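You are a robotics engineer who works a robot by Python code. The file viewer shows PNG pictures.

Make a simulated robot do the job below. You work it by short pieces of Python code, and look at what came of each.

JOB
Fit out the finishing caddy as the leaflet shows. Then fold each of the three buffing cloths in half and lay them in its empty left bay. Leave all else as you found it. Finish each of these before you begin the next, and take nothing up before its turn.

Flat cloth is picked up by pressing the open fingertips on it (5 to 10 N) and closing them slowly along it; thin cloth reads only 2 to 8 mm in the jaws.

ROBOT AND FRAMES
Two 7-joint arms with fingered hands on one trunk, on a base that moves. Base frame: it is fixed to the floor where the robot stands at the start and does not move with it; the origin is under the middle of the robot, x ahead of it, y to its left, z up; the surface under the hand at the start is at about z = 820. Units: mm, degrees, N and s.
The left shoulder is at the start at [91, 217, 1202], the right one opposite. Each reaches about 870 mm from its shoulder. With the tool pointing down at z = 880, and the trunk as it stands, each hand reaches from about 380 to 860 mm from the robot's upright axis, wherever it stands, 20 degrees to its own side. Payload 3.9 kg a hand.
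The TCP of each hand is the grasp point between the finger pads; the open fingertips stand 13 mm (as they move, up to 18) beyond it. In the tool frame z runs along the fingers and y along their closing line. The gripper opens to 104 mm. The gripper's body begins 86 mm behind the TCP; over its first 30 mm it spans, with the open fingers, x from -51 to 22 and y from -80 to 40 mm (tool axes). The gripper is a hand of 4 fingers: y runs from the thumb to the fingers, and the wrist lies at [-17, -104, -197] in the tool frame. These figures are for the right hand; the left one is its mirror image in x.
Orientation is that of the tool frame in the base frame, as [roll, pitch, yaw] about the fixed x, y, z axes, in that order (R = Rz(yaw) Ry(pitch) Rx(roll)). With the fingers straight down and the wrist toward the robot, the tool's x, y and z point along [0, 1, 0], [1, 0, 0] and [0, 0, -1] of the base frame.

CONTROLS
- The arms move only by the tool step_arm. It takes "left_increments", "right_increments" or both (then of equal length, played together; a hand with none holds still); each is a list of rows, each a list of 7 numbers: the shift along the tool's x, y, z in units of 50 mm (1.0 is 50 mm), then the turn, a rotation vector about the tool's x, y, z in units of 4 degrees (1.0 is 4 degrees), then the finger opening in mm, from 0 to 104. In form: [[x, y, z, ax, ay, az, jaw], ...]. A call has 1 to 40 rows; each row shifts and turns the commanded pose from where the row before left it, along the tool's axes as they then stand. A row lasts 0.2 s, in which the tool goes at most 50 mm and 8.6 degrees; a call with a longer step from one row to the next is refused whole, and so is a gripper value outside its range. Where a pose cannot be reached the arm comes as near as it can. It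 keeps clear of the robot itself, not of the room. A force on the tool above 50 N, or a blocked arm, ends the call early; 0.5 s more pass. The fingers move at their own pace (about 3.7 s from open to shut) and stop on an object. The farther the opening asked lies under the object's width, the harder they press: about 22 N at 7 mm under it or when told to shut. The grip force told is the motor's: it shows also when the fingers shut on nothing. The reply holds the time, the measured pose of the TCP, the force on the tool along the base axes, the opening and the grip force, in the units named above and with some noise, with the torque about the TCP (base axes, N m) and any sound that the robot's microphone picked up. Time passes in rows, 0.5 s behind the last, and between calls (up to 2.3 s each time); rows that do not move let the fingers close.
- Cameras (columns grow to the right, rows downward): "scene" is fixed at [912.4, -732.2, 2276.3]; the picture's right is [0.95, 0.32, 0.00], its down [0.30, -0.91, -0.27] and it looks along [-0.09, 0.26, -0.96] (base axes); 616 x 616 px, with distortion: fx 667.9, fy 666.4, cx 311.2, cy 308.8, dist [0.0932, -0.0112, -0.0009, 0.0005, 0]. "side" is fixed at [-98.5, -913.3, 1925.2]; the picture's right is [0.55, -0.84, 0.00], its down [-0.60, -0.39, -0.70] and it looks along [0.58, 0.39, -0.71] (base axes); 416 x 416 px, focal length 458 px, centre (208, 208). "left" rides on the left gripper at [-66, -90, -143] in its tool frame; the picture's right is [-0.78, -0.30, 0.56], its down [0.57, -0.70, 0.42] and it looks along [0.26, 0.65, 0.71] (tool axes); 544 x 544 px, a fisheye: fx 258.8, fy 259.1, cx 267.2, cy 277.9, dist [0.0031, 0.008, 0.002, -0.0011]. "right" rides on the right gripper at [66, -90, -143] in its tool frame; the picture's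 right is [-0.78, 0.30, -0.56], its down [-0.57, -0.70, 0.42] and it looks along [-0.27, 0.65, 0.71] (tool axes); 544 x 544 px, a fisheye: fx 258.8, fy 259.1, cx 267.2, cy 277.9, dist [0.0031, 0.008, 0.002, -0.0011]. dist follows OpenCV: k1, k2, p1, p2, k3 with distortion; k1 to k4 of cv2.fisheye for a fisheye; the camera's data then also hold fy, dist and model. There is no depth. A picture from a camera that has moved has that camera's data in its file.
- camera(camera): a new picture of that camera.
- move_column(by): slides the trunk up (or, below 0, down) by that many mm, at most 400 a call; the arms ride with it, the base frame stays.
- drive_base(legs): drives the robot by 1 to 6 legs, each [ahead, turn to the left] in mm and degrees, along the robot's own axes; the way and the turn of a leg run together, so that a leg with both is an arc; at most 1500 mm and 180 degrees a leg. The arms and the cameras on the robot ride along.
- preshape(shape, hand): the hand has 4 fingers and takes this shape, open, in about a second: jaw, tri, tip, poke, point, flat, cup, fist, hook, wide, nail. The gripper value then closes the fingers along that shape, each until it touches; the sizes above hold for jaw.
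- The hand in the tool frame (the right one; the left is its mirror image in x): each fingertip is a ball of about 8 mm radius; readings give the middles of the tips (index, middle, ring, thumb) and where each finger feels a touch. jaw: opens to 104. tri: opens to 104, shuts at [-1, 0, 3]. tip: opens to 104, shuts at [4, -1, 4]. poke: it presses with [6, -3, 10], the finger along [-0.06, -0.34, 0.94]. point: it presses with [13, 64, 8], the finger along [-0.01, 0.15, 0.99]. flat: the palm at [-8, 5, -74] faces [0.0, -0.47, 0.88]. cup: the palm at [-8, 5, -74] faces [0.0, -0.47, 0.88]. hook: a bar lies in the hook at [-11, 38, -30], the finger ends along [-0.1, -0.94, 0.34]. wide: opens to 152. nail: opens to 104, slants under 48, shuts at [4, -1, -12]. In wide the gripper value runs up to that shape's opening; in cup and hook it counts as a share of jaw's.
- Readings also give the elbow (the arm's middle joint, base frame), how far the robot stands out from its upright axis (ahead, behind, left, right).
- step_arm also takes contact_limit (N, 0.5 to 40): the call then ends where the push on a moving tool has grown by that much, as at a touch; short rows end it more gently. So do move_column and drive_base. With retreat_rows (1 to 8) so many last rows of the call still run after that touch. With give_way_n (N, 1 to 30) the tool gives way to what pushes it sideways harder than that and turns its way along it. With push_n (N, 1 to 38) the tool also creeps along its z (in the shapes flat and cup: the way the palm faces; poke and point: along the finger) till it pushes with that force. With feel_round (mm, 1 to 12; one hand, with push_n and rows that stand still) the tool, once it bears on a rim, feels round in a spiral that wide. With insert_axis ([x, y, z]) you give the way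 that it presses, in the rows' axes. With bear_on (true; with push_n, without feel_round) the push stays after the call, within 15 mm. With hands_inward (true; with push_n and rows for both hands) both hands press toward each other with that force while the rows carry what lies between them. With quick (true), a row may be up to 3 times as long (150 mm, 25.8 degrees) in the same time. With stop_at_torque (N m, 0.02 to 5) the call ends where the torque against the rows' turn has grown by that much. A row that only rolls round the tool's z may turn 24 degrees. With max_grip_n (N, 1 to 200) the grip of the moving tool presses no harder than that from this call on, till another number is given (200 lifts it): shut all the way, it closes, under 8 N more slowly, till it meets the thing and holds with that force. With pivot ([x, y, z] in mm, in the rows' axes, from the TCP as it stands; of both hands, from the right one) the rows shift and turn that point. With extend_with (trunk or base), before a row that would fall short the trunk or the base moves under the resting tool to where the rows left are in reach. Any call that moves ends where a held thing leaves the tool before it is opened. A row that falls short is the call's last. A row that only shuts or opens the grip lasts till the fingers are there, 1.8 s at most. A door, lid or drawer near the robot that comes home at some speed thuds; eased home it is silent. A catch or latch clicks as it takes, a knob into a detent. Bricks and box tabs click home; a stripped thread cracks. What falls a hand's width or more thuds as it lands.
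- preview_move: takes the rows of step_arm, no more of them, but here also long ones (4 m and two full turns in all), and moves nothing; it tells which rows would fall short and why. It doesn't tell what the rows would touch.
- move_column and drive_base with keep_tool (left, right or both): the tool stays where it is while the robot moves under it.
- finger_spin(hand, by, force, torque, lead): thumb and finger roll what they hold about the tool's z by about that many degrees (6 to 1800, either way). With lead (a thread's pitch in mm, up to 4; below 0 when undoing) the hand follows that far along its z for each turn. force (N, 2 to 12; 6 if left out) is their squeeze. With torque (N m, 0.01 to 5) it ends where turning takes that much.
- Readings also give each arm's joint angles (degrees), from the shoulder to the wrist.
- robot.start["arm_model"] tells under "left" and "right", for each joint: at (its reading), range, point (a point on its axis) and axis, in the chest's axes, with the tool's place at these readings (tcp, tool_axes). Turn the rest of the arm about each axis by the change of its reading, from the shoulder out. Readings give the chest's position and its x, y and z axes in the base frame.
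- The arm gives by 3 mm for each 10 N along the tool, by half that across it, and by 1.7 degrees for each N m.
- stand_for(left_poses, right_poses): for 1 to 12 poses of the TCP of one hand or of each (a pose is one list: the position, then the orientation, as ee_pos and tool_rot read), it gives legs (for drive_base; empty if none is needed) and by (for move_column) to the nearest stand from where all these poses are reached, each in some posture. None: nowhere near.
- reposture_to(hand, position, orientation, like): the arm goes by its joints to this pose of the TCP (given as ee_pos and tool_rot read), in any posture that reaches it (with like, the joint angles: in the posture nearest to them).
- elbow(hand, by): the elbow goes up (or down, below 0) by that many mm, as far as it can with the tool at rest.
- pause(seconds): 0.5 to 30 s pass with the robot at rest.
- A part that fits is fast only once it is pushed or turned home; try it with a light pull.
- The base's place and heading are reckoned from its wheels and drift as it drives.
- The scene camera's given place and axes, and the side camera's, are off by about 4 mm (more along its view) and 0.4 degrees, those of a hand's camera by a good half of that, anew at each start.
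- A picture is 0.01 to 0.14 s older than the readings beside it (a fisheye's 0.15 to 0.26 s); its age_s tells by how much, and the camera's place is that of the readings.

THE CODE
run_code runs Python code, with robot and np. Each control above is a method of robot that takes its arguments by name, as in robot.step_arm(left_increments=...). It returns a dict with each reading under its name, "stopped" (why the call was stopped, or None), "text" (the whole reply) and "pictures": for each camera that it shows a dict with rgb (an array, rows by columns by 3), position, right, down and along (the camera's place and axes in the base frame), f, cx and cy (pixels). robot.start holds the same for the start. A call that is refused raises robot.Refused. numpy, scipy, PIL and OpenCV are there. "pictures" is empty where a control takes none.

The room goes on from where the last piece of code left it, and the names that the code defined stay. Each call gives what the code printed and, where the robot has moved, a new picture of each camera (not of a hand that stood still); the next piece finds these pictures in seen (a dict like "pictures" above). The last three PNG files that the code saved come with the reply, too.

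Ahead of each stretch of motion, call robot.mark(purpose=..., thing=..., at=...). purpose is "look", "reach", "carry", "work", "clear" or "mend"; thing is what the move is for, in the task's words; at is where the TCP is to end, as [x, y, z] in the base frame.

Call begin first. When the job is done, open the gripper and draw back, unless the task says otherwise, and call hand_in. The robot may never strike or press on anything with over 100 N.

Request:
begin()

```text
The code runs in /workdir/runs/start0.
t: 0.0
left_ee_pos: [621.8, 18.1, 1087.0]
left_tool_rot: [-179.9, -0.5, 90.0]
left_ft_force: [0.0, 0.0, 0.0]
left_moment: [0.0, 0.0, 0.0]
left_width: 103.6
left_grasp_force: 0.0
left_shape: jaw
left_fingertips: [[-12.0, 58.6, 3.0], [11.2, 60.3, 3.7], [34.7, 59.7, 0.9], [-0.1, -60.2, 0.3]]
left_joint angles: [87.1, 46.9, -61.4, 85.6, -115.8, 82.2, -123.9]
left_elbow: [354.9, 332.1, 1239.0]
right_ee_pos: [337.3, -401.2, 1065.3]
right_tool_rot: [179.5, 0.4, 90.1]
right_ft_force: [0.0, 0.0, 0.0]
right_moment: [0.0, 0.0, 0.0]
right_width: 103.6
right_grasp_force: 0.0
right_shape: jaw
right_fingertips: [[12.9, 58.4, 2.9], [-10.6, 60.4, 4.5], [-35.2, 58.9, -0.3], [-0.7, -60.0, 0.8]]
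right_joint angles: [-4.9, 35.8, 58.3, 133.4, -117.4, 115.2, 172.5]
right_elbow: [60.9, -413.2, 963.0]
trunk travel left (down, up): [-636.0, 304.0]
robot x, y, heading: [-0.0, -0.6, -0.0]
stands out: [700.0, 240.0, 400.0, 520.0]
chest position: [0.2, -0.0, 1183.3]
chest axes: [[1.0, 0.0, -0.0002], [0.0, 1.0, 0.0001], [0.0002, -0.0001, 1.0]]
at 0 s; pictures: scene, right, left, side
```

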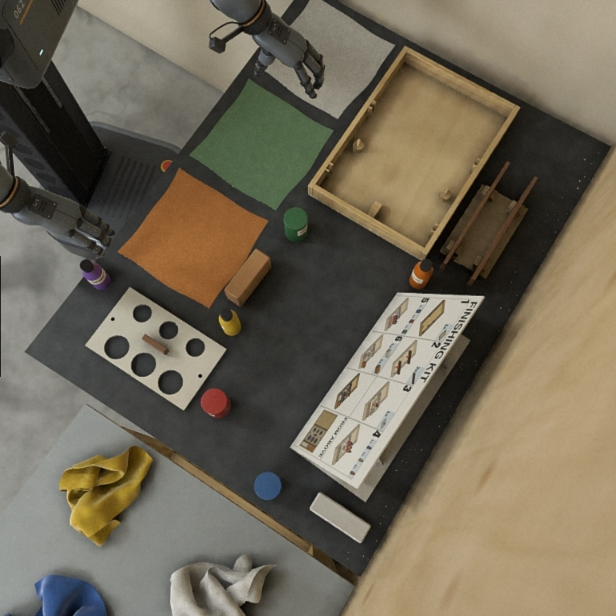

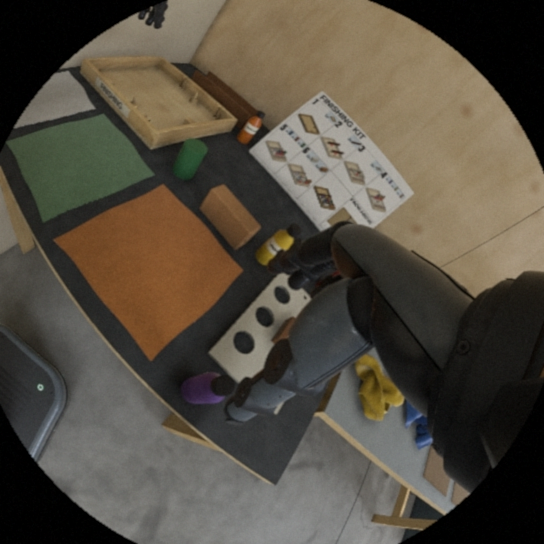

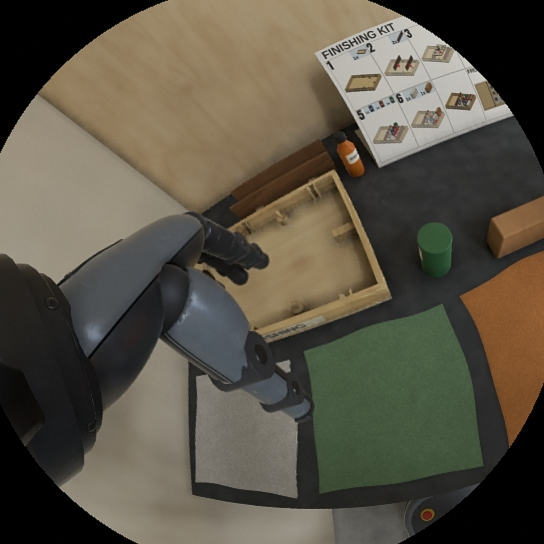

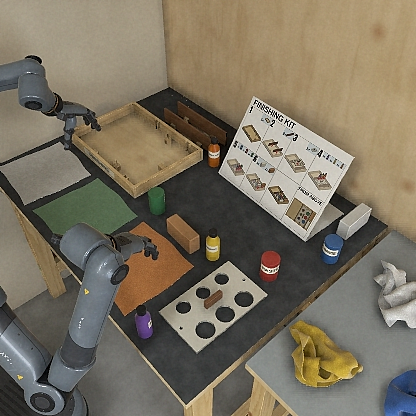

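```python
import time, os, pickle
from PIL import Image
import cv2
print(os.getcwd(), os.listdir('.'))
S=robot.start
print(S.keys())
P=S['pictures']
for k,v in P.items():
    print(k,{a:(b if a!='rgb' else b.shape) for a,b in v.items()})
def crop(p,x0,y0,x1,y1,s,name):
    im=Image.fromarray(p['rgb'] if isinstance(p,dict) else p).crop((x0,y0,x1,y1)).resize((int((x1-x0)*s),int((y1-y0)*s)),Image.LANCZOS)
    im.save(name); return im
crop(P['scene'],270,270,500,510,4.5,'a.png')
crop(P['side'],205,85,365,250,6,'b.png')
crop(P['left'],300,0,544,190,4.5,'c.png')
print(S['arm_model'])
```

```text
/workdir/runs/start0 ['now.json', '.link', '.new', '.mark', '.shown', 'printed.txt', 'pics']
dict_keys(['stopped', 'text', 't', 'left_ee_pos', 'left_tool_rot', 'left_ft_force', 'left_moment', 'left_width', 'left_grasp_force', 'left_shape', 'left_fingertips', 'left_joint angles', 'left_elbow', 'right_ee_pos', 'right_tool_rot', 'right_ft_force', 'right_moment', 'right_width', 'right_grasp_force', 'right_shape', 'right_fingertips', 'right_joint angles', 'right_elbow', 'trunk travel left (down, up)', 'robot x, y, heading', 'stands out', 'chest position', 'chest axes', 'pictures', 'arm_model'])
scene {'position': array([ 912.4, -732.2, 2276.3]), 'right': array([0.9487, 0.3162, 0.    ]), 'down': array([ 0.3042, -0.9128, -0.2726]), 'along': array([-0.0862,  0.2586, -0.9621]), 'f': 667.9, 'cx': 311.2, 'cy': 308.8, 'fy': 666.4, 'dist': array([ 0.0932, -0.0112, -0.0009,  0.0005,  0.    ]), 'model': 'radial', 'age_s': 0.117, 'rgb': (616, 616, 3)}
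right {'position': array([ 246. , -334.3, 1208.3]), 'right': array([ 0.2931, -0.7718,  0.5643]), 'down': array([-0.6974, -0.5763, -0.4261]), 'along': array([ 0.654 , -0.2687, -0.7071]), 'f': 258.8, 'cx': 267.2, 'cy': 277.9, 'fy': 259.1, 'dist': array([ 0.0031,  0.008 ,  0.002 , -0.0011]), 'model': 'fisheye', 'age_s': 0.242, 'rgb': (544, 544, 3)}
left {'position': array([ 532.3,  -49.8, 1230.3]), 'right': array([-0.2981, -0.7706, -0.5633]), 'down': array([-0.7021,  0.5768, -0.4176]), 'along': array([ 0.6467,  0.2711, -0.7129]), 'f': 258.8, 'cx': 267.2, 'cy': 277.9, 'fy': 259.1, 'dist': array([ 0.0031,  0.008 ,  0.002 , -0.0011]), 'model': 'fisheye', 'age_s': 0.203, 'rgb': (544, 544, 3)}
side {'position': array([ -98.5, -913.3, 1925.2]), 'right': array([ 0.5497, -0.8354,  0.    ]), 'down': array([-0.5963, -0.3924, -0.7003]), 'along': array([ 0.585 ,  0.385 , -0.7138]), 'f': 457.7, 'cx': 208.0, 'cy': 208.0, 'age_s': 0.114, 'rgb': (416, 416, 3)}
{'left': {'at': [87.1, 46.85, -61.44, 85.59, -115.82, 82.2, -123.95], 'range': [[-66.0, 170.0], [-23.0, 147.0], [-147.0, 147.0], [2.0, 144.0], [-164.0, 164.0], [-115.0, 115.0], [-172.0, 172.0]], 'point': [[69.8, 153.7, 0.1], [90.3, 217.4, 18.7], [165.6, 259.6, 27.7], [354.9, 332.2, 55.1], [436.8, 258.7, 81.4], [517.3, 33.7, 100.8], [550.3, 34.0, 56.8]], 'axis': [[0.0, -0.9554, -0.2954], [0.0504, -0.295, 0.9542], [-0.8678, -0.4858, -0.1044], [0.192, -0.1342, -0.9722], [-0.5236, 0.8238, -0.2171], [0.6636, 0.5542, 0.5025], [-0.6005, -0.0061, 0.7996]], 'slides': [False, False, False, False, False, False, False], 'tcp': [621.4, 18.4, -96.0], 'tool_axes': [[0.0004, 1.0, 0.008], [1.0, -0.0004, -0.0017], [-0.0017, 0.008, -1.0]]}, 'right': {'at': [-4.91, 35.76, 58.33, 133.39, -117.35, 115.23, 172.5], 'range': [[-66.0, 170.0], [-23.0, 147.0],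 [-147.0, 147.0], [2.0, 144.0], [-164.0, 164.0], [-115.0, 115.0], [-172.0, 172.0]], 'point': [[69.8, -153.4, 0.1], [68.1, -222.9, 0.2], [61.0, -273.5, -69.9], [60.9, -412.6, -220.0], [119.7, -451.7, -131.7], [230.9, -416.3, 77.8], [264.3, -416.6, 34.2]], 'axis': [[0.0, -0.9553, 0.2956], [-0.9963, 0.0253, 0.0816], [-0.081, -0.5835, -0.8081], [-0.8337, -0.4047, 0.3757], [0.4526, -0.1108, 0.8848], [0.102, 0.9922, 0.072], [0.6085, -0.0049, -0.7936]], 'slides': [False, False, False, False, False, False, False], 'tcp': [336.9, -400.8, -118.0], 'tool_axes': [[-0.0016, 1.0, -0.0074], [1.0, 0.0016, 0.0083], [0.0083, -0.0074, -0.9999]]}}
at 0 s; pictures: a.png, b.png, c.png
```

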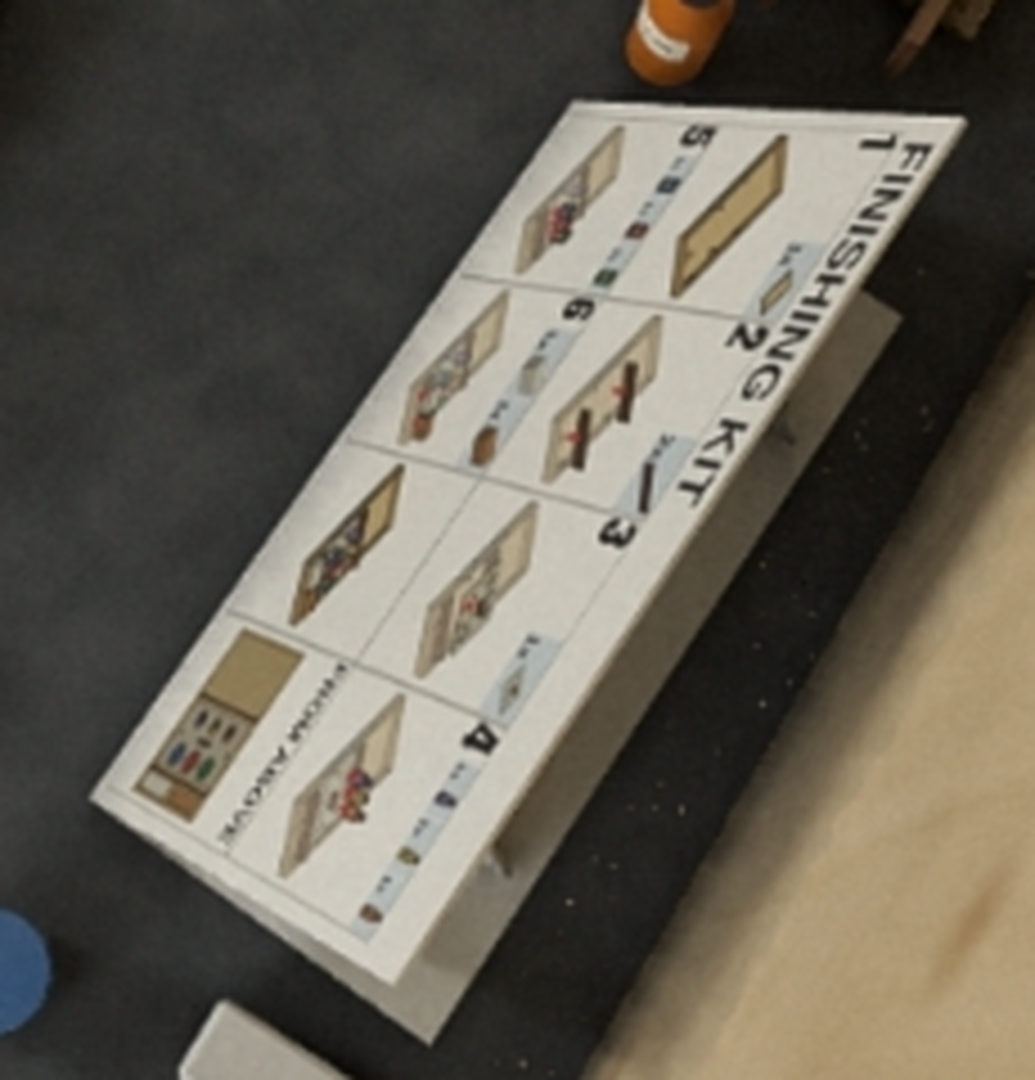

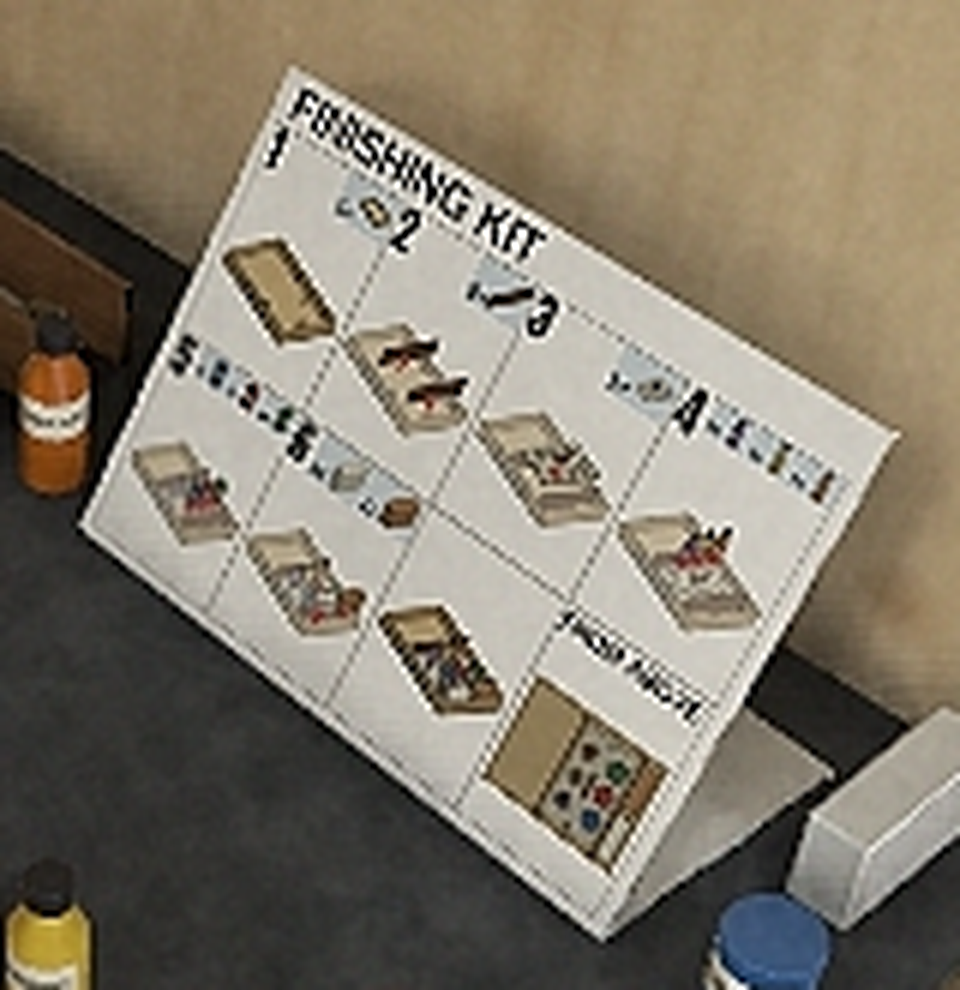

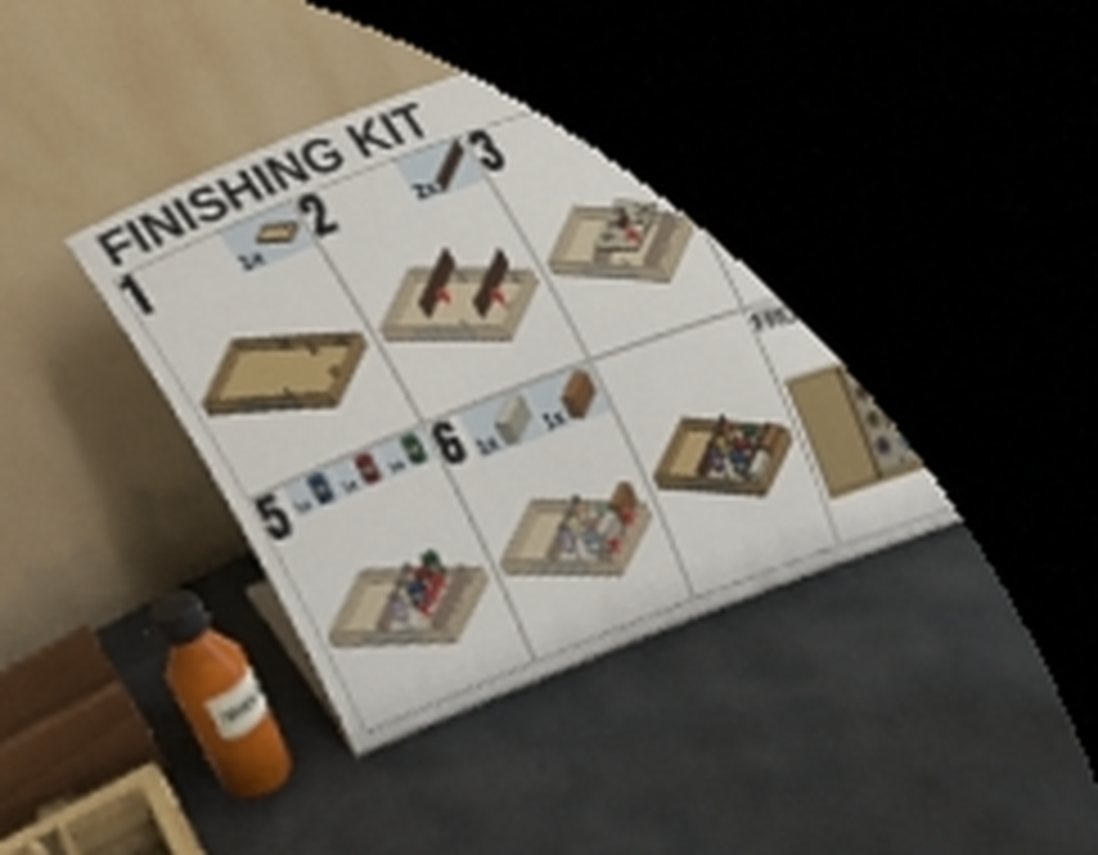

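```python
lib = r'''
import numpy as np, cv2, time
from PIL import Image, ImageDraw
from scipy.spatial.transform import Rotation as Rot
from scipy.optimize import least_squares
def camR(p): 
    R=np.array([p['right'],p['down'],p['along']],float)
    U,s,Vt=np.linalg.svd(R); return U@Vt
def proj(p,X):
    X=np.asarray(X,float); sh=X.shape[:-1]; X=X.reshape(-1,3)
    c=(X-np.asarray(p['position']))@camR(p).T
    fx=p['f']; fy=p.get('fy',fx); m=p.get('model'); d=p.get('dist')
    if m=='fisheye':
        r=np.hypot(c[:,0],c[:,1]); th=np.arctan2(r,c[:,2])
        td=th*(1+d[0]*th**2+d[1]*th**4+d[2]*th**6+d[3]*th**8)
        s=td/np.maximum(r,1e-9); x=c[:,0]*s; y=c[:,1]*s
    else:
        x=c[:,0]/c[:,2]; y=c[:,1]/c[:,2]
        if d is not None and m is not None:
            r2=x*x+y*y; k=1+d[0]*r2+d[1]*r2**2+d[4]*r2**3
            x,y=x*k+2*d[2]*x*y+d[3]*(r2+2*x*x), y*k+d[2]*(r2+2*y*y)+2*d[3]*x*y
    return np.stack([x*fx+p['cx'],y*fy+p['cy']],-1).reshape(*sh,2)
def ray(p,uv):
    uv=np.asarray(uv,float); sh=uv.shape[:-1]; uv=uv.reshape(-1,2)
    fx=p['f']; fy=p.get('fy',fx); m=p.get('model'); d=p.get('dist')
    x=(uv[:,0]-p['cx'])/fx; y=(uv[:,1]-p['cy'])/fy
    if m=='fisheye':
        td=np.hypot(x,y); th=td.copy()
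        for i in range(20):
            f=th*(1+d[0]*th**2+d[1]*th**4+d[2]*th**6+d[3]*th**8)-td
            df=1+3*d[0]*th**2+5*d[1]*th**4+7*d[2]*th**6+9*d[3]*th**8
            th=th-f/df
        s=np.sin(th)/np.maximum(td,1e-9); c=np.stack([x*s,y*s,np.cos(th)],-1)
    else:
        if d is not None and m is not None:
            x0,y0=x.copy(),y.copy()
            for i in range(30):
                r2=x*x+y*y; k=1+d[0]*r2+d[1]*r2**2+d[4]*r2**3
                x,y=(x0-2*d[2]*x*y-d[3]*(r2+2*x*x))/k,(y0-d[2]*(r2+2*y*y)-2*d[3]*x*y)/k
        c=np.stack([x,y,np.ones_like(x)],-1); c/=np.linalg.norm(c,axis=1)[:,None]
    return (c@camR(p)).reshape(*sh,3)
def onz(p,uv,z):
    r=ray(p,uv); o=np.asarray(p['position']); t=(z-o[2])/r[...,2]
    return o+r*t[...,None]
def tri(obs):
    A=np.zeros((3,3)); b=np.zeros(3); L=[]
    for p,uv in obs:
        r=ray(p,uv); M=np.eye(3)-np.outer(r,r); A+=M; b+=M@p['position']; L.append((M,p['position']))
    X=np.linalg.solve(A,b)
    return X,[round(float(np.linalg.norm(M@(X-o))),1) for M,o in L]
def warp(p,O,U,V,w,h,interp=cv2.INTER_CUBIC):
    j,i=np.meshgrid(np.arange(w),np.arange(h))
    X=np.asarray(O,float)+j[...,None]*np.asarray(U,float)+i[...,None]*np.asarray(V,float)
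    uv=proj(p,X).astype(np.float32)
    return np.clip(cv2.remap(p['rgb'].astype(np.float32),uv[...,0],uv[...,1],interp),0,255).astype(np.uint8)
def top(p,x0,x1,y0,y1,z,s=2,name=None,grid=50,gain=1.0):
    # picture up = +x, picture left = +y
    w=int((y1-y0)*s); h=int((x1-x0)*s)
    a=warp(p,[x1,y1,z],[0,-1/s,0],[-1/s,0,0],w,h)
    if gain!=1: a=(255*(a/255.)**(1/gain)).astype(np.uint8)
    im=Image.fromarray(a); d=ImageDraw.Draw(im,'RGBA')
    if grid:
        for x in np.arange(np.ceil(x0/grid)*grid,x1+1,grid):
            d.line([(0,(x1-x)*s),(w,(x1-x)*s)],fill=(0,255,255,70)); d.text((2,(x1-x)*s),'%d'%x,fill=(255,255,0))
        for y in np.arange(np.ceil(y0/grid)*grid,y1+1,grid):
            d.line([((y1-y)*s,0),((y1-y)*s,h)],fill=(0,255,255,70)); d.text(((y1-y)*s+2,2),'%d'%y,fill=(255,255,0))
    if name: im.save(name)
    return im
def zoom(p,x0,y0,x1,y1,s,name=None,pts=None,lines=None,grid=0,gain=1.0):
    a=p['rgb']
    w=int((x1-x0)*s); h=int((y1-y0)*s)
    j,i=np.meshgrid(np.arange(w),np.arange(h))
    a=np.clip(cv2.remap(a.astype(np.float32),(x0+j/s).astype(np.float32),(y0+i/s).astype(np.float32),cv2.INTER_CUBIC),0,255)
    a=(255*(a/255.)**(1/gain)).astype(np.uint8)
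    im=Image.fromarray(a); d=ImageDraw.Draw(im,'RGBA')
    if grid:
        for x in np.arange(np.ceil(x0/grid)*grid,x1,grid):
            d.line([((x-x0)*s,0),((x-x0)*s,h)],fill=(0,255,255,50)); d.text(((x-x0)*s+2,2),'%d'%x,fill=(255,255,0))
        for y in np.arange(np.ceil(y0/grid)*grid,y1,grid):
            d.line([(0,(y-y0)*s),(w,(y-y0)*s)],fill=(0,255,255,50)); d.text((2,(y-y0)*s),'%d'%y,fill=(255,255,0))
    if pts is not None:
        for u,v in proj(p,np.array(pts)).reshape(-1,2):
            u=(u-x0)*s; v=(v-y0)*s; d.ellipse([u-3,v-3,u+3,v+3],outline=(255,0,255))
    if lines is not None:
        for L in lines:
            L=np.array(L,float)
            Q=np.concatenate([np.linspace(L[k],L[k+1],10) for k in range(len(L)-1)])
            uv=(proj(p,Q)-[x0,y0])*s
            d.line([tuple(q) for q in uv],fill=(255,0,255,200))
    if name: im.save(name)
    return im
'''
open('lib.py','w').write(lib); exec(lib)
def shot(cam,n=6):
    L=[robot.camera(camera=cam)['pictures'][cam] for i in range(n)]
    p=dict(L[-1]); p['rgb']=np.mean([l['rgb'].astype(float) for l in L],0)
    p['position']=np.mean([l['position'] for l in L],0)
    for k in ('right','down','along'): p[k]=np.mean([l[k] for l in L],0)
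    return p
t0=time.time()
r=robot.camera(camera='scene'); print(r['text'], r.keys())
A0={c:shot(c,10) for c in ('scene','side','left','right')}
print(time.time()-t0)
top(A0['scene'],350,1150,-750,400,820,s=1.1,name='a.png')
zoom(A0['scene'],290,20,550,300,4,'b.png',grid=20,gain=1.3)
zoom(A0['left'],180,120,420,360,4.5,'c.png',grid=20,gain=1.3)
```

```text
taken dict_keys(['stopped', 'text', 'taken', 'pictures'])
17.306198596954346
at 0 s; pictures: a.png, b.png, c.png
```

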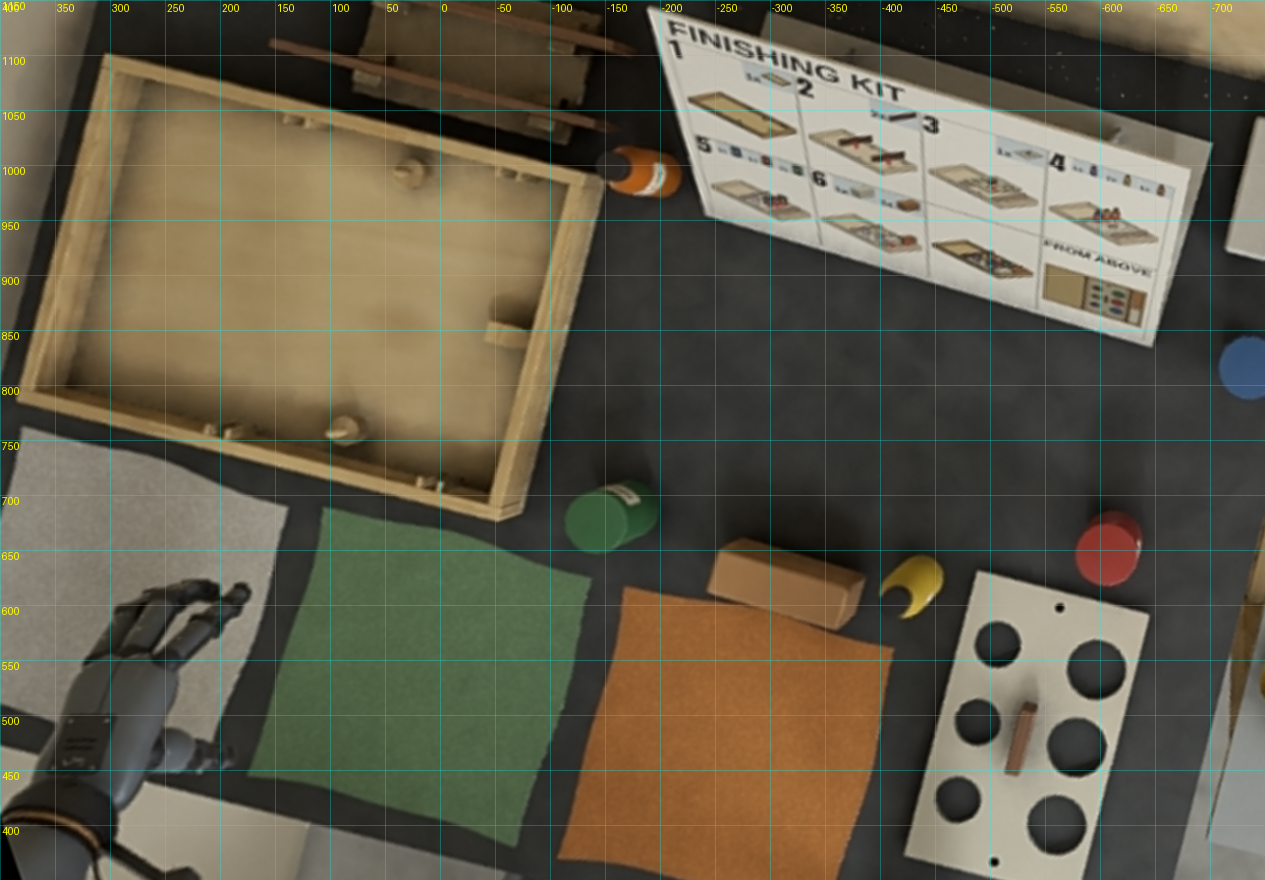

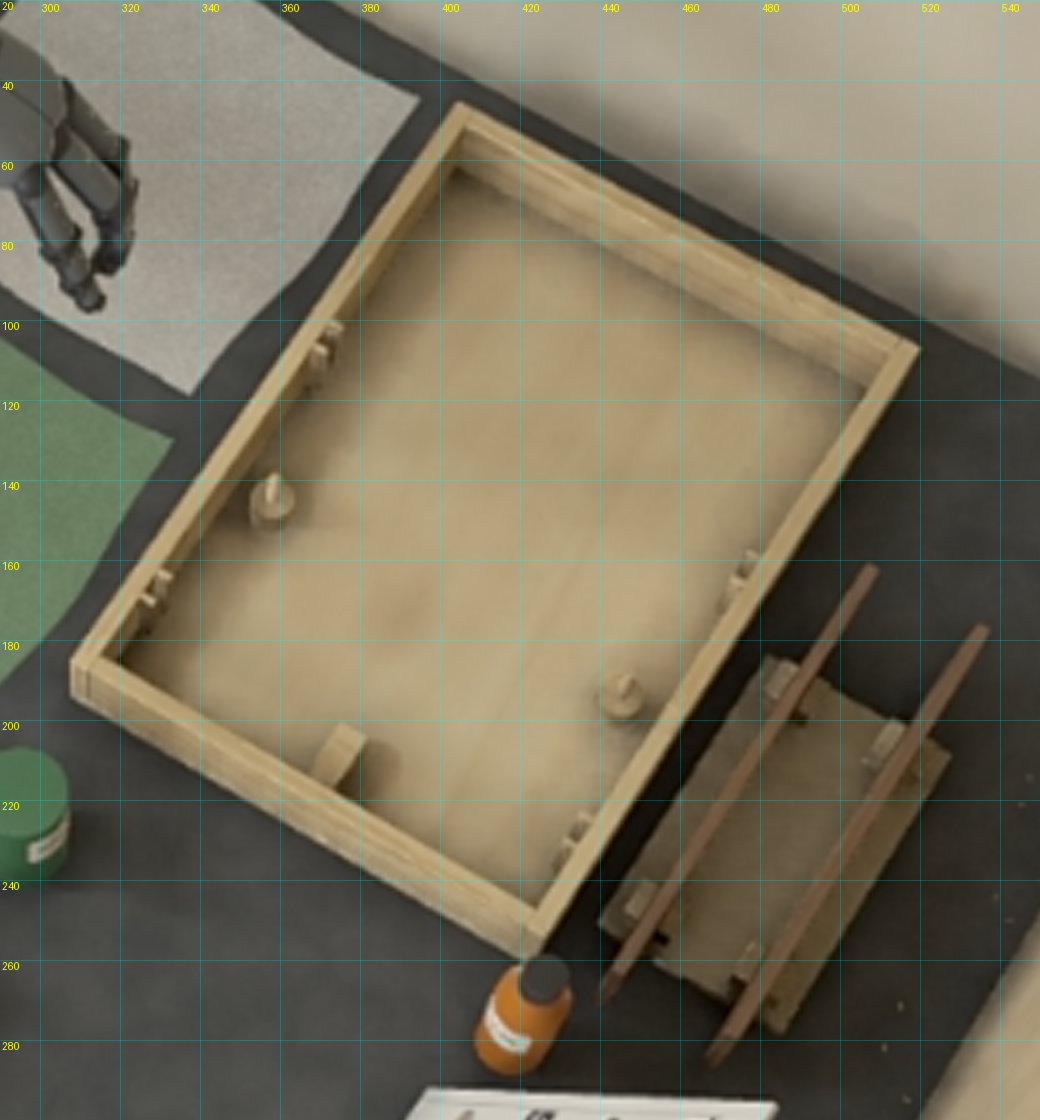

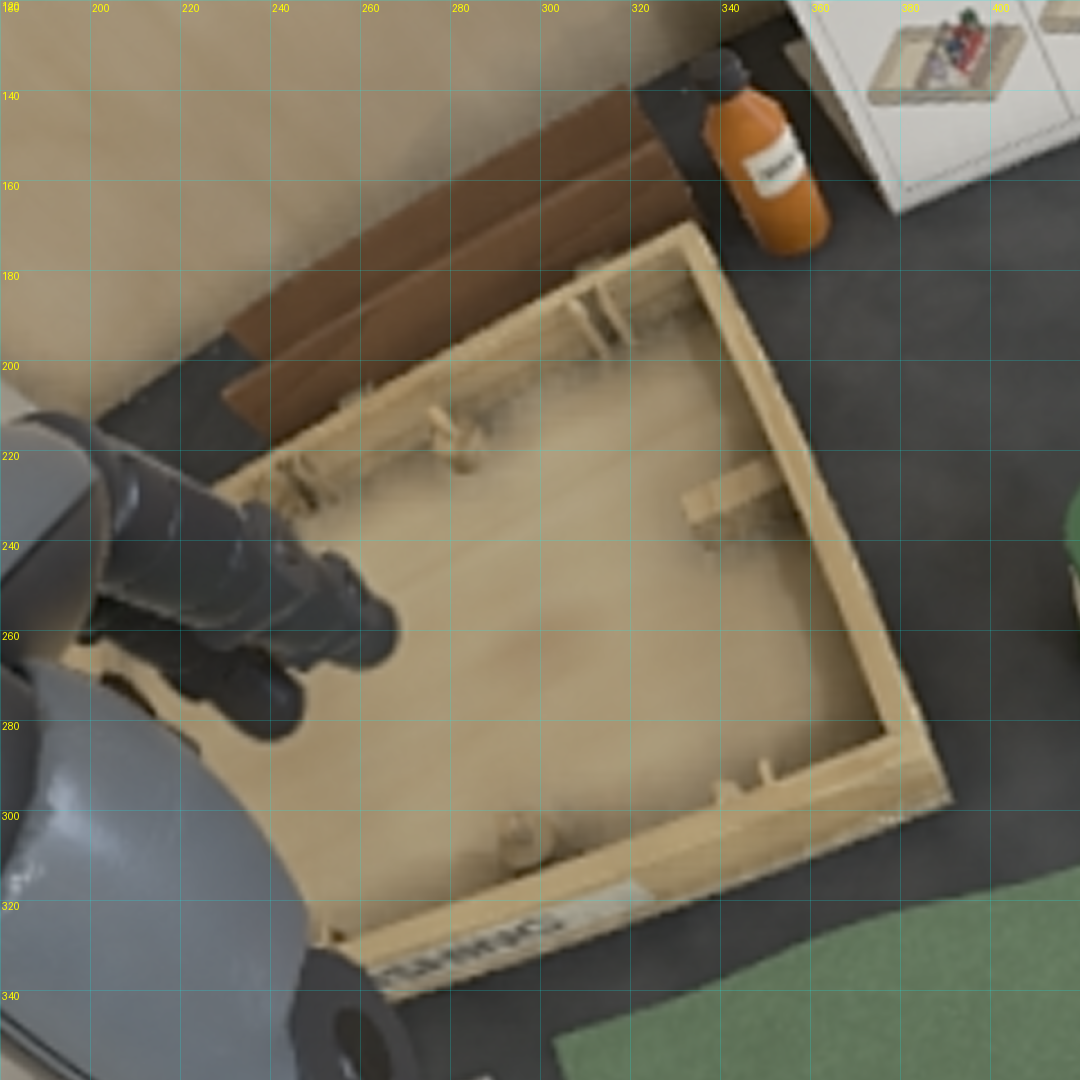

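```python
top(A0['scene'],200,1350,-900,500,820,s=0.9,name='a.png',grid=100,gain=1.2)
zoom(A0['side'],60,85,240,205,6.5,'b.png',grid=20,gain=1.3)
zoom(A0['right'],70,40,290,190,5.5,'c.png',grid=20,gain=1.5)
```

```text
at 0 s; pictures: a.png, b.png, c.png
```

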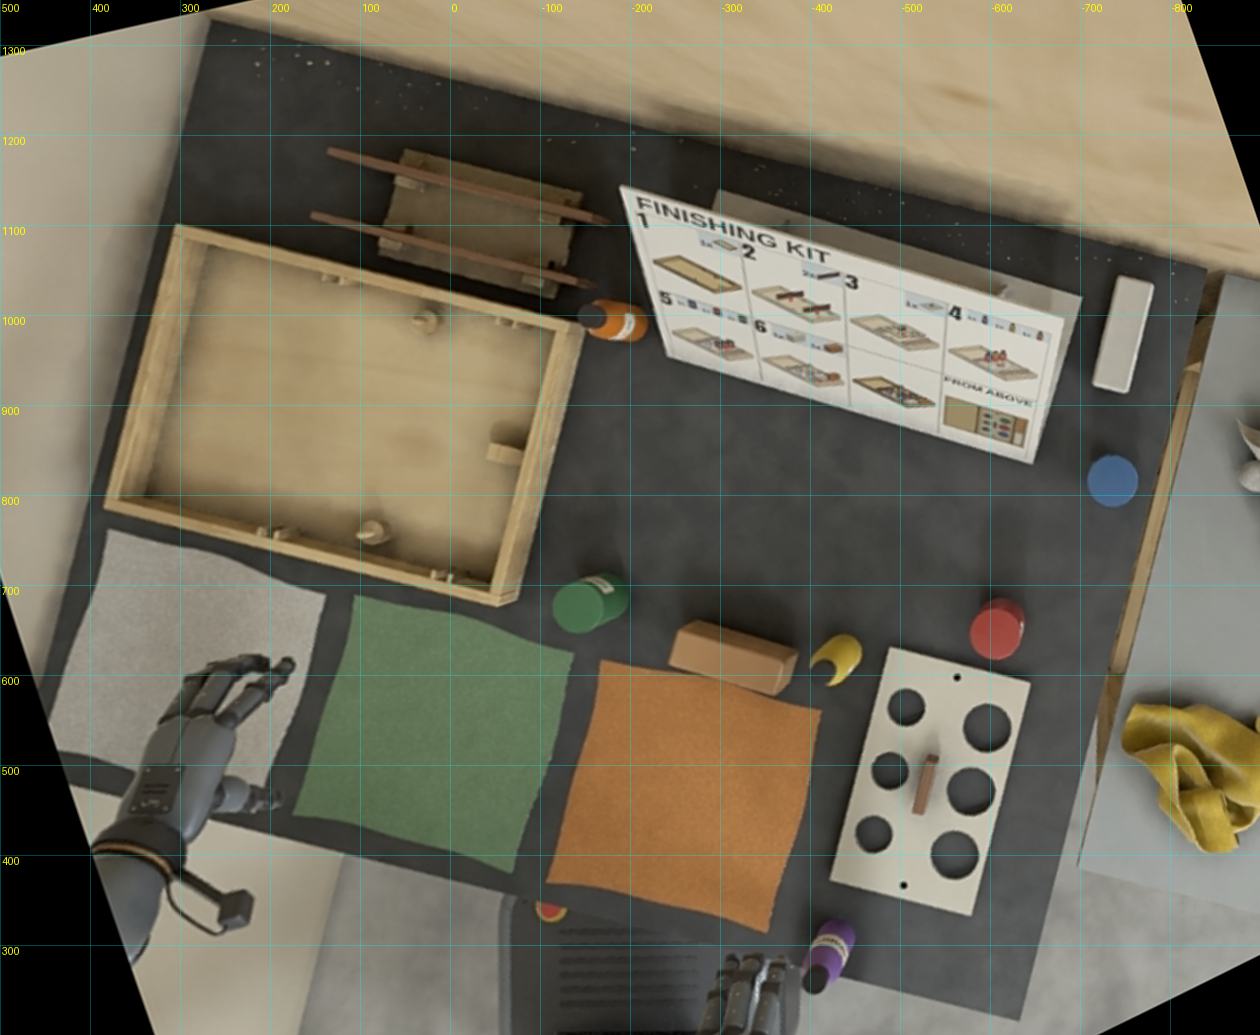

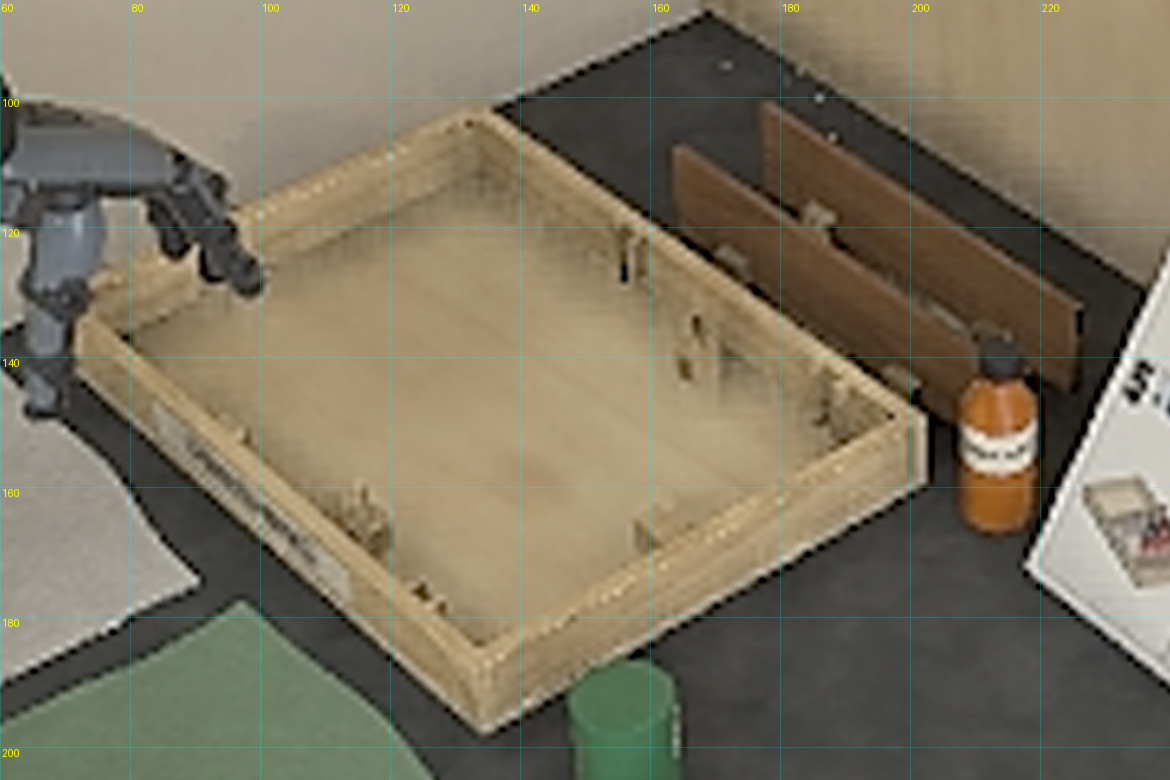

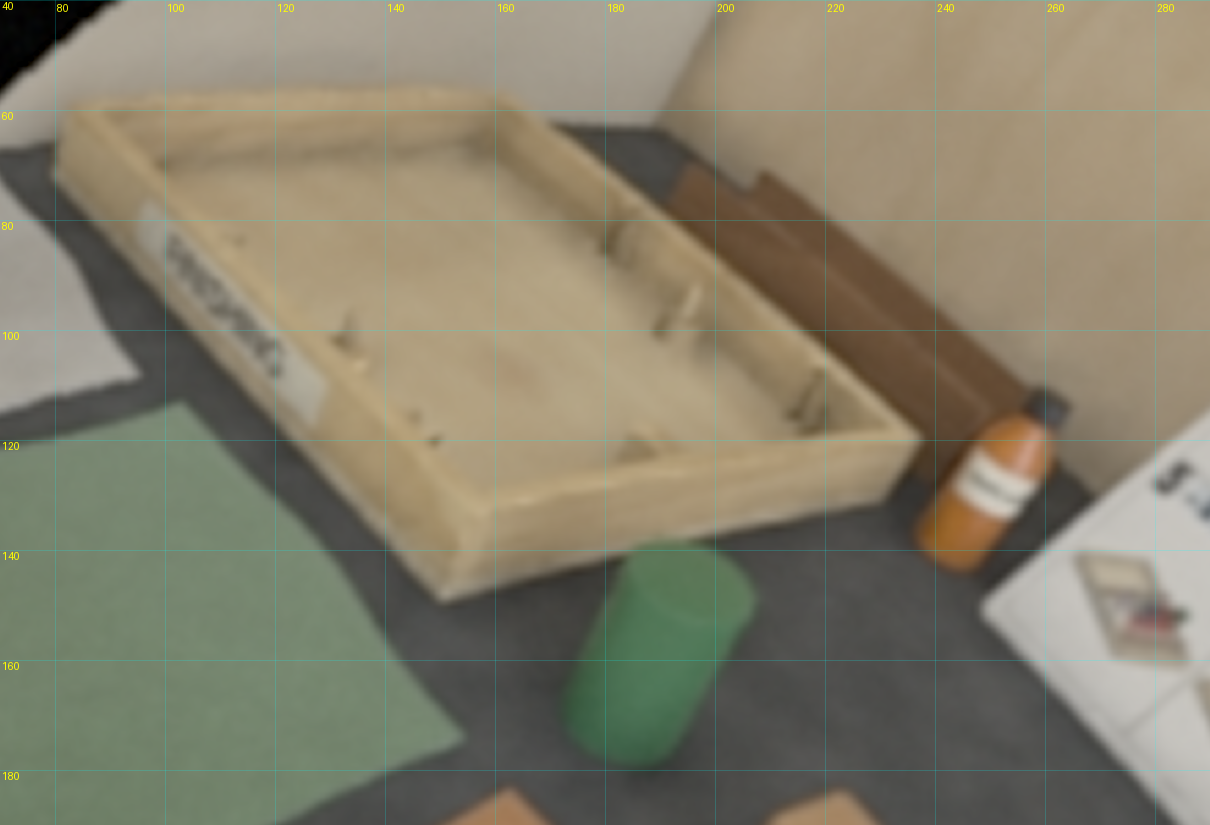

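```python
sc,sd,lf,rt=A0['scene'],A0['side'],A0['left'],A0['right']
o=np.array([.4,.4])
TL,e1=tri([(sc,np.array([484.4,296.2])-o),(sd,np.array([253.3,96])-o)])
TR,e2=tri([(sc,np.array([356.7,488.9])-o),(sd,np.array([355,157.2])-o)])
BR,e3=tri([(sc,np.array([290,447.3])-o),(sd,np.array([305.5,241.7])-o)])
BL,e4=tri([(sc,np.array([396.7,292.2])-o),(sd,np.array([218.3,172.8])-o)])
print(TL,TR,BR,BL,e1,e2,e3,e4)
W,H=1400,900
U=(TR-TL+BR-BL)/2/W; V=(BL-TL+BR-TR)/2/H
print(np.linalg.norm(U)*W,np.linalg.norm(V)*H)
for n,p in (('a',sc),('b',sd),('c',rt)):
    Image.fromarray(warp(p,TL,U,V,W,H,cv2.INTER_LANCZOS4)).save(n+'.png')
```

```text
[1100.32424957 -297.90068948 1098.79160387] [ 980.50935758 -697.44827961 1096.24903724] [ 837.19616792 -652.92287711  837.24729967] [ 953.92007697 -256.48006467  846.72892142] [5.5, 5.5] [5.5, 5.5] [5.5, 5.5] [6.2, 6.2]
415.2396616675225 296.86264122345403
at 0 s; pictures: a.png, b.png, c.png
```

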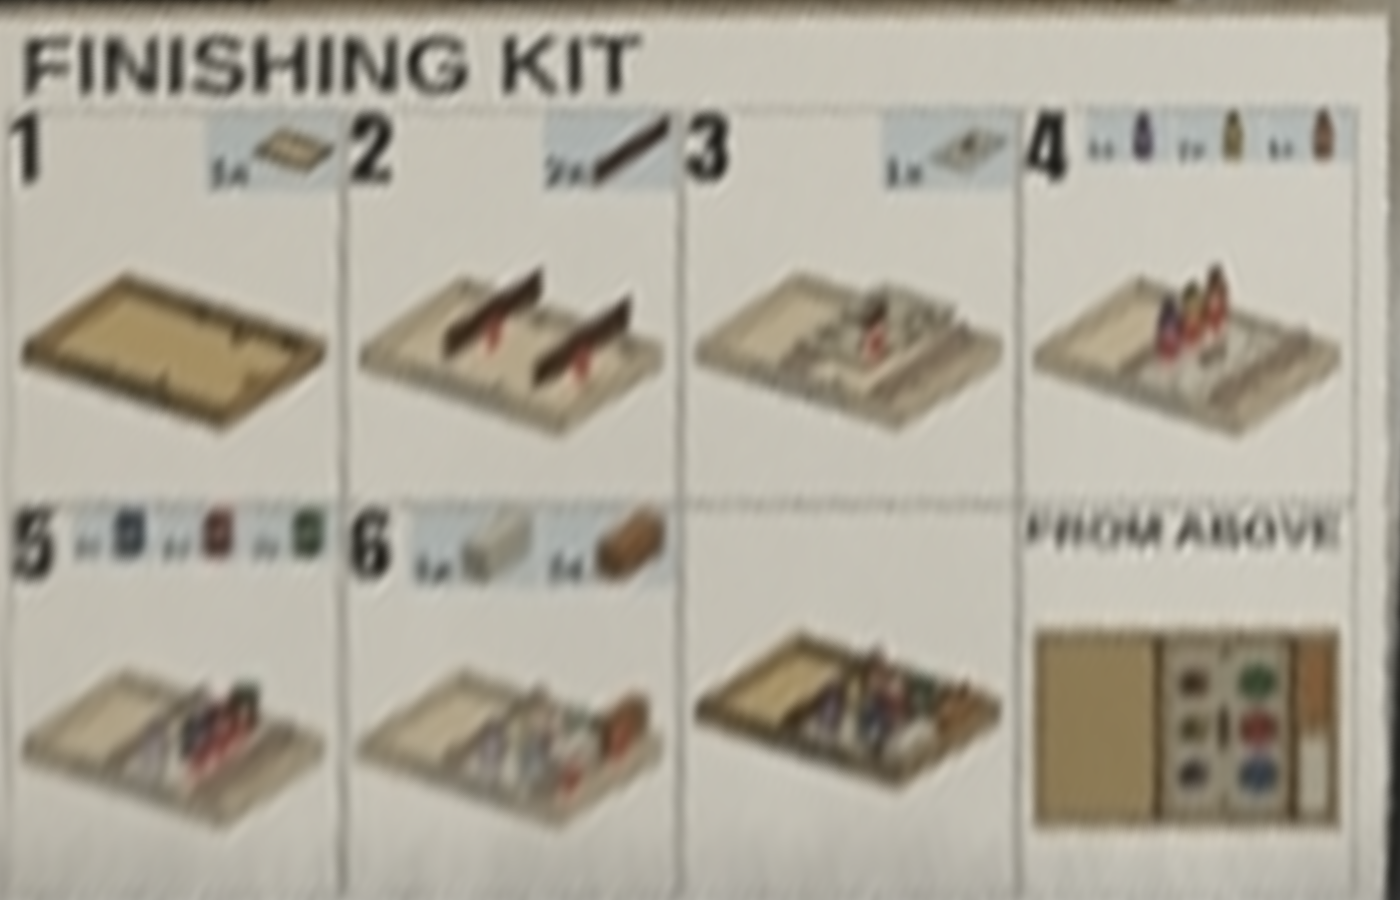

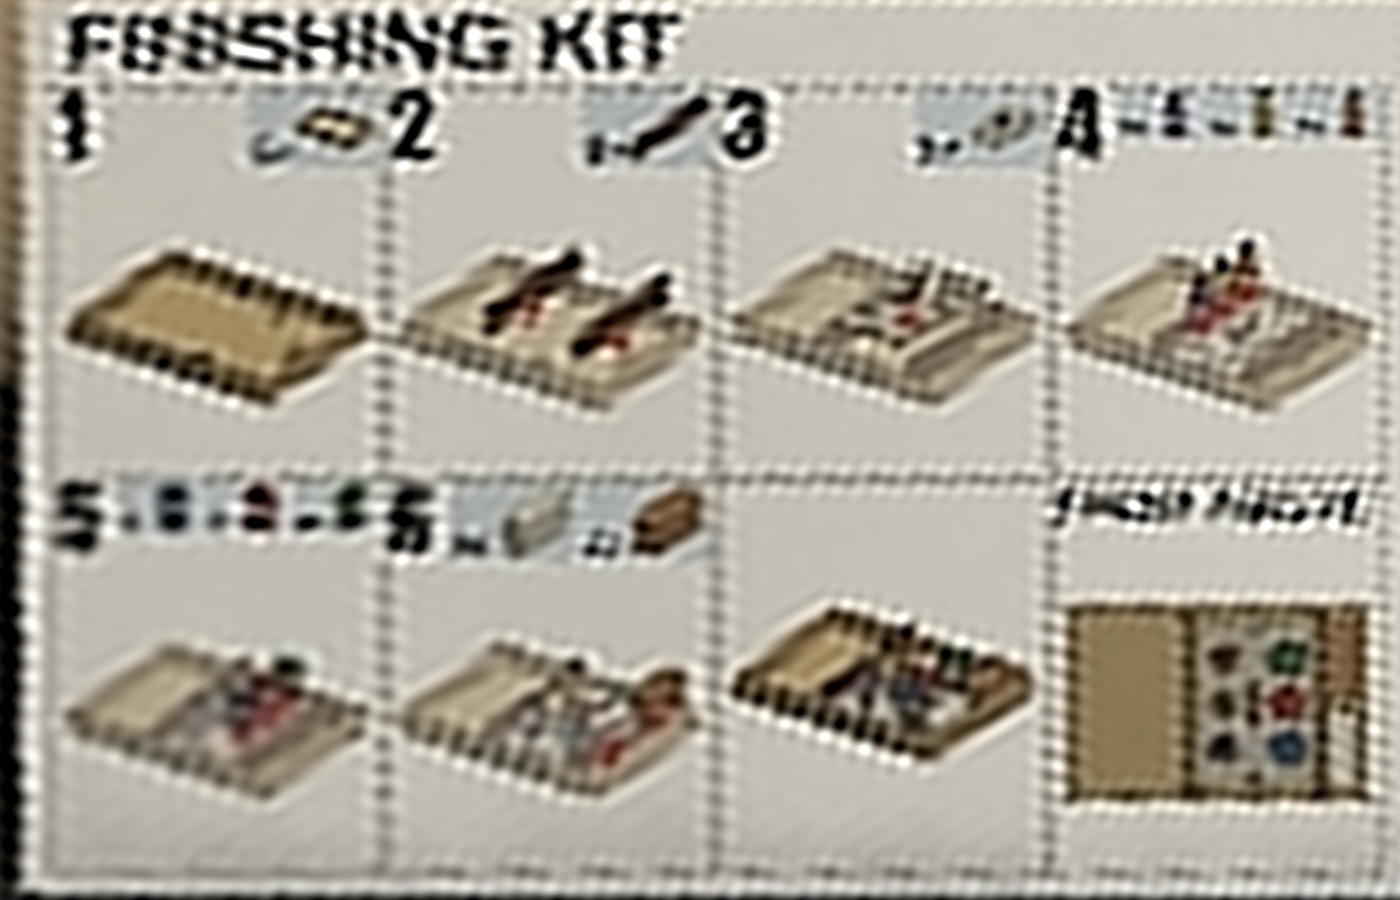

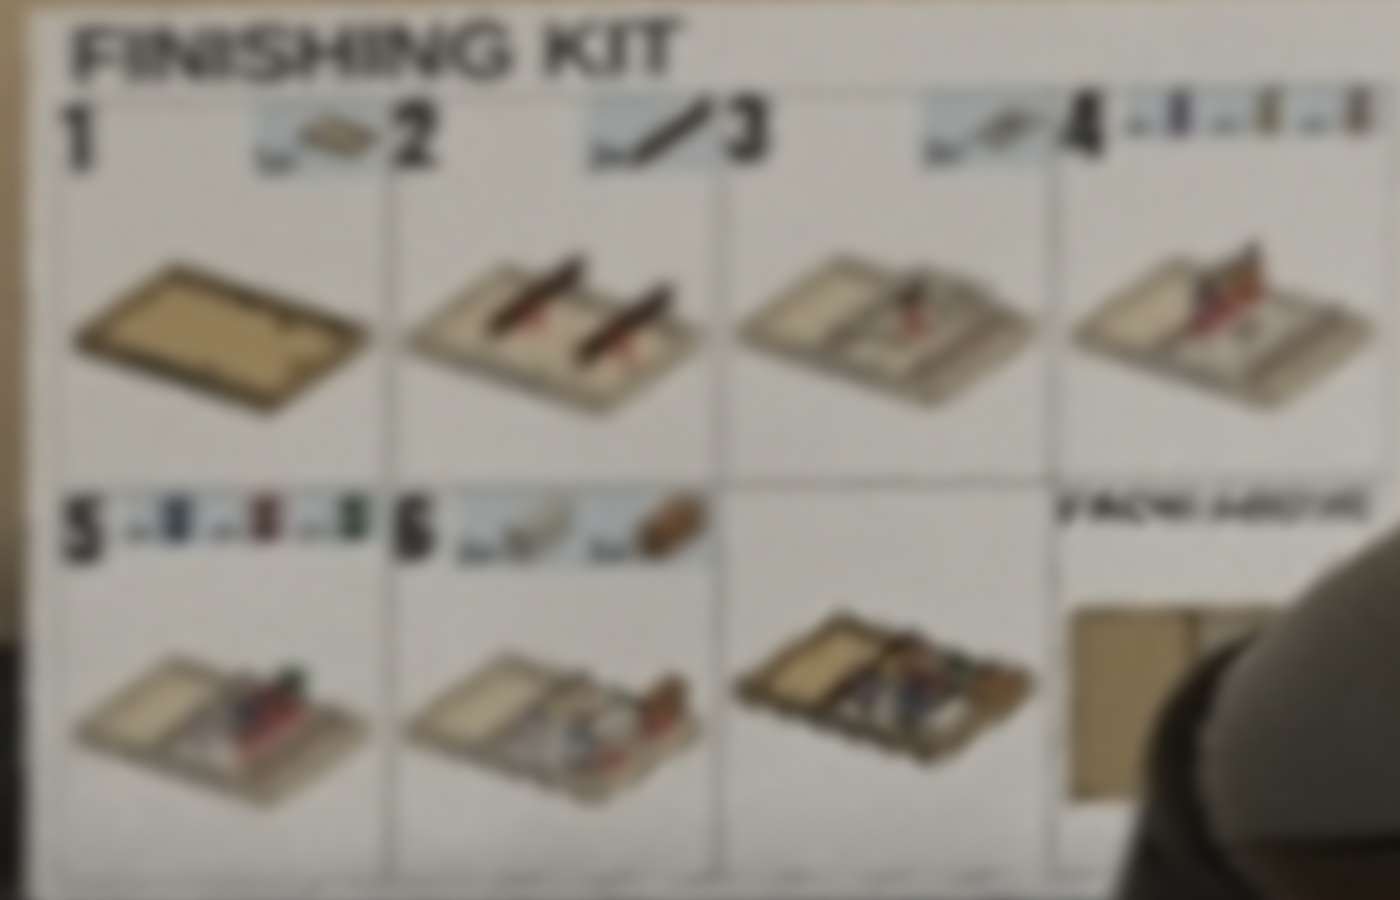

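```python
zoom(sd,0,150,416,416,3,'a.png',grid=20,gain=1.4)
zoom(sc,0,0,300,300,3.6,'b.png',grid=20,gain=1.6)
zoom(sd,125,180,295,360,6.5,'c.png',grid=10,gain=1.3)
```

```text
at 0 s; pictures: a.png, b.png, c.png
```

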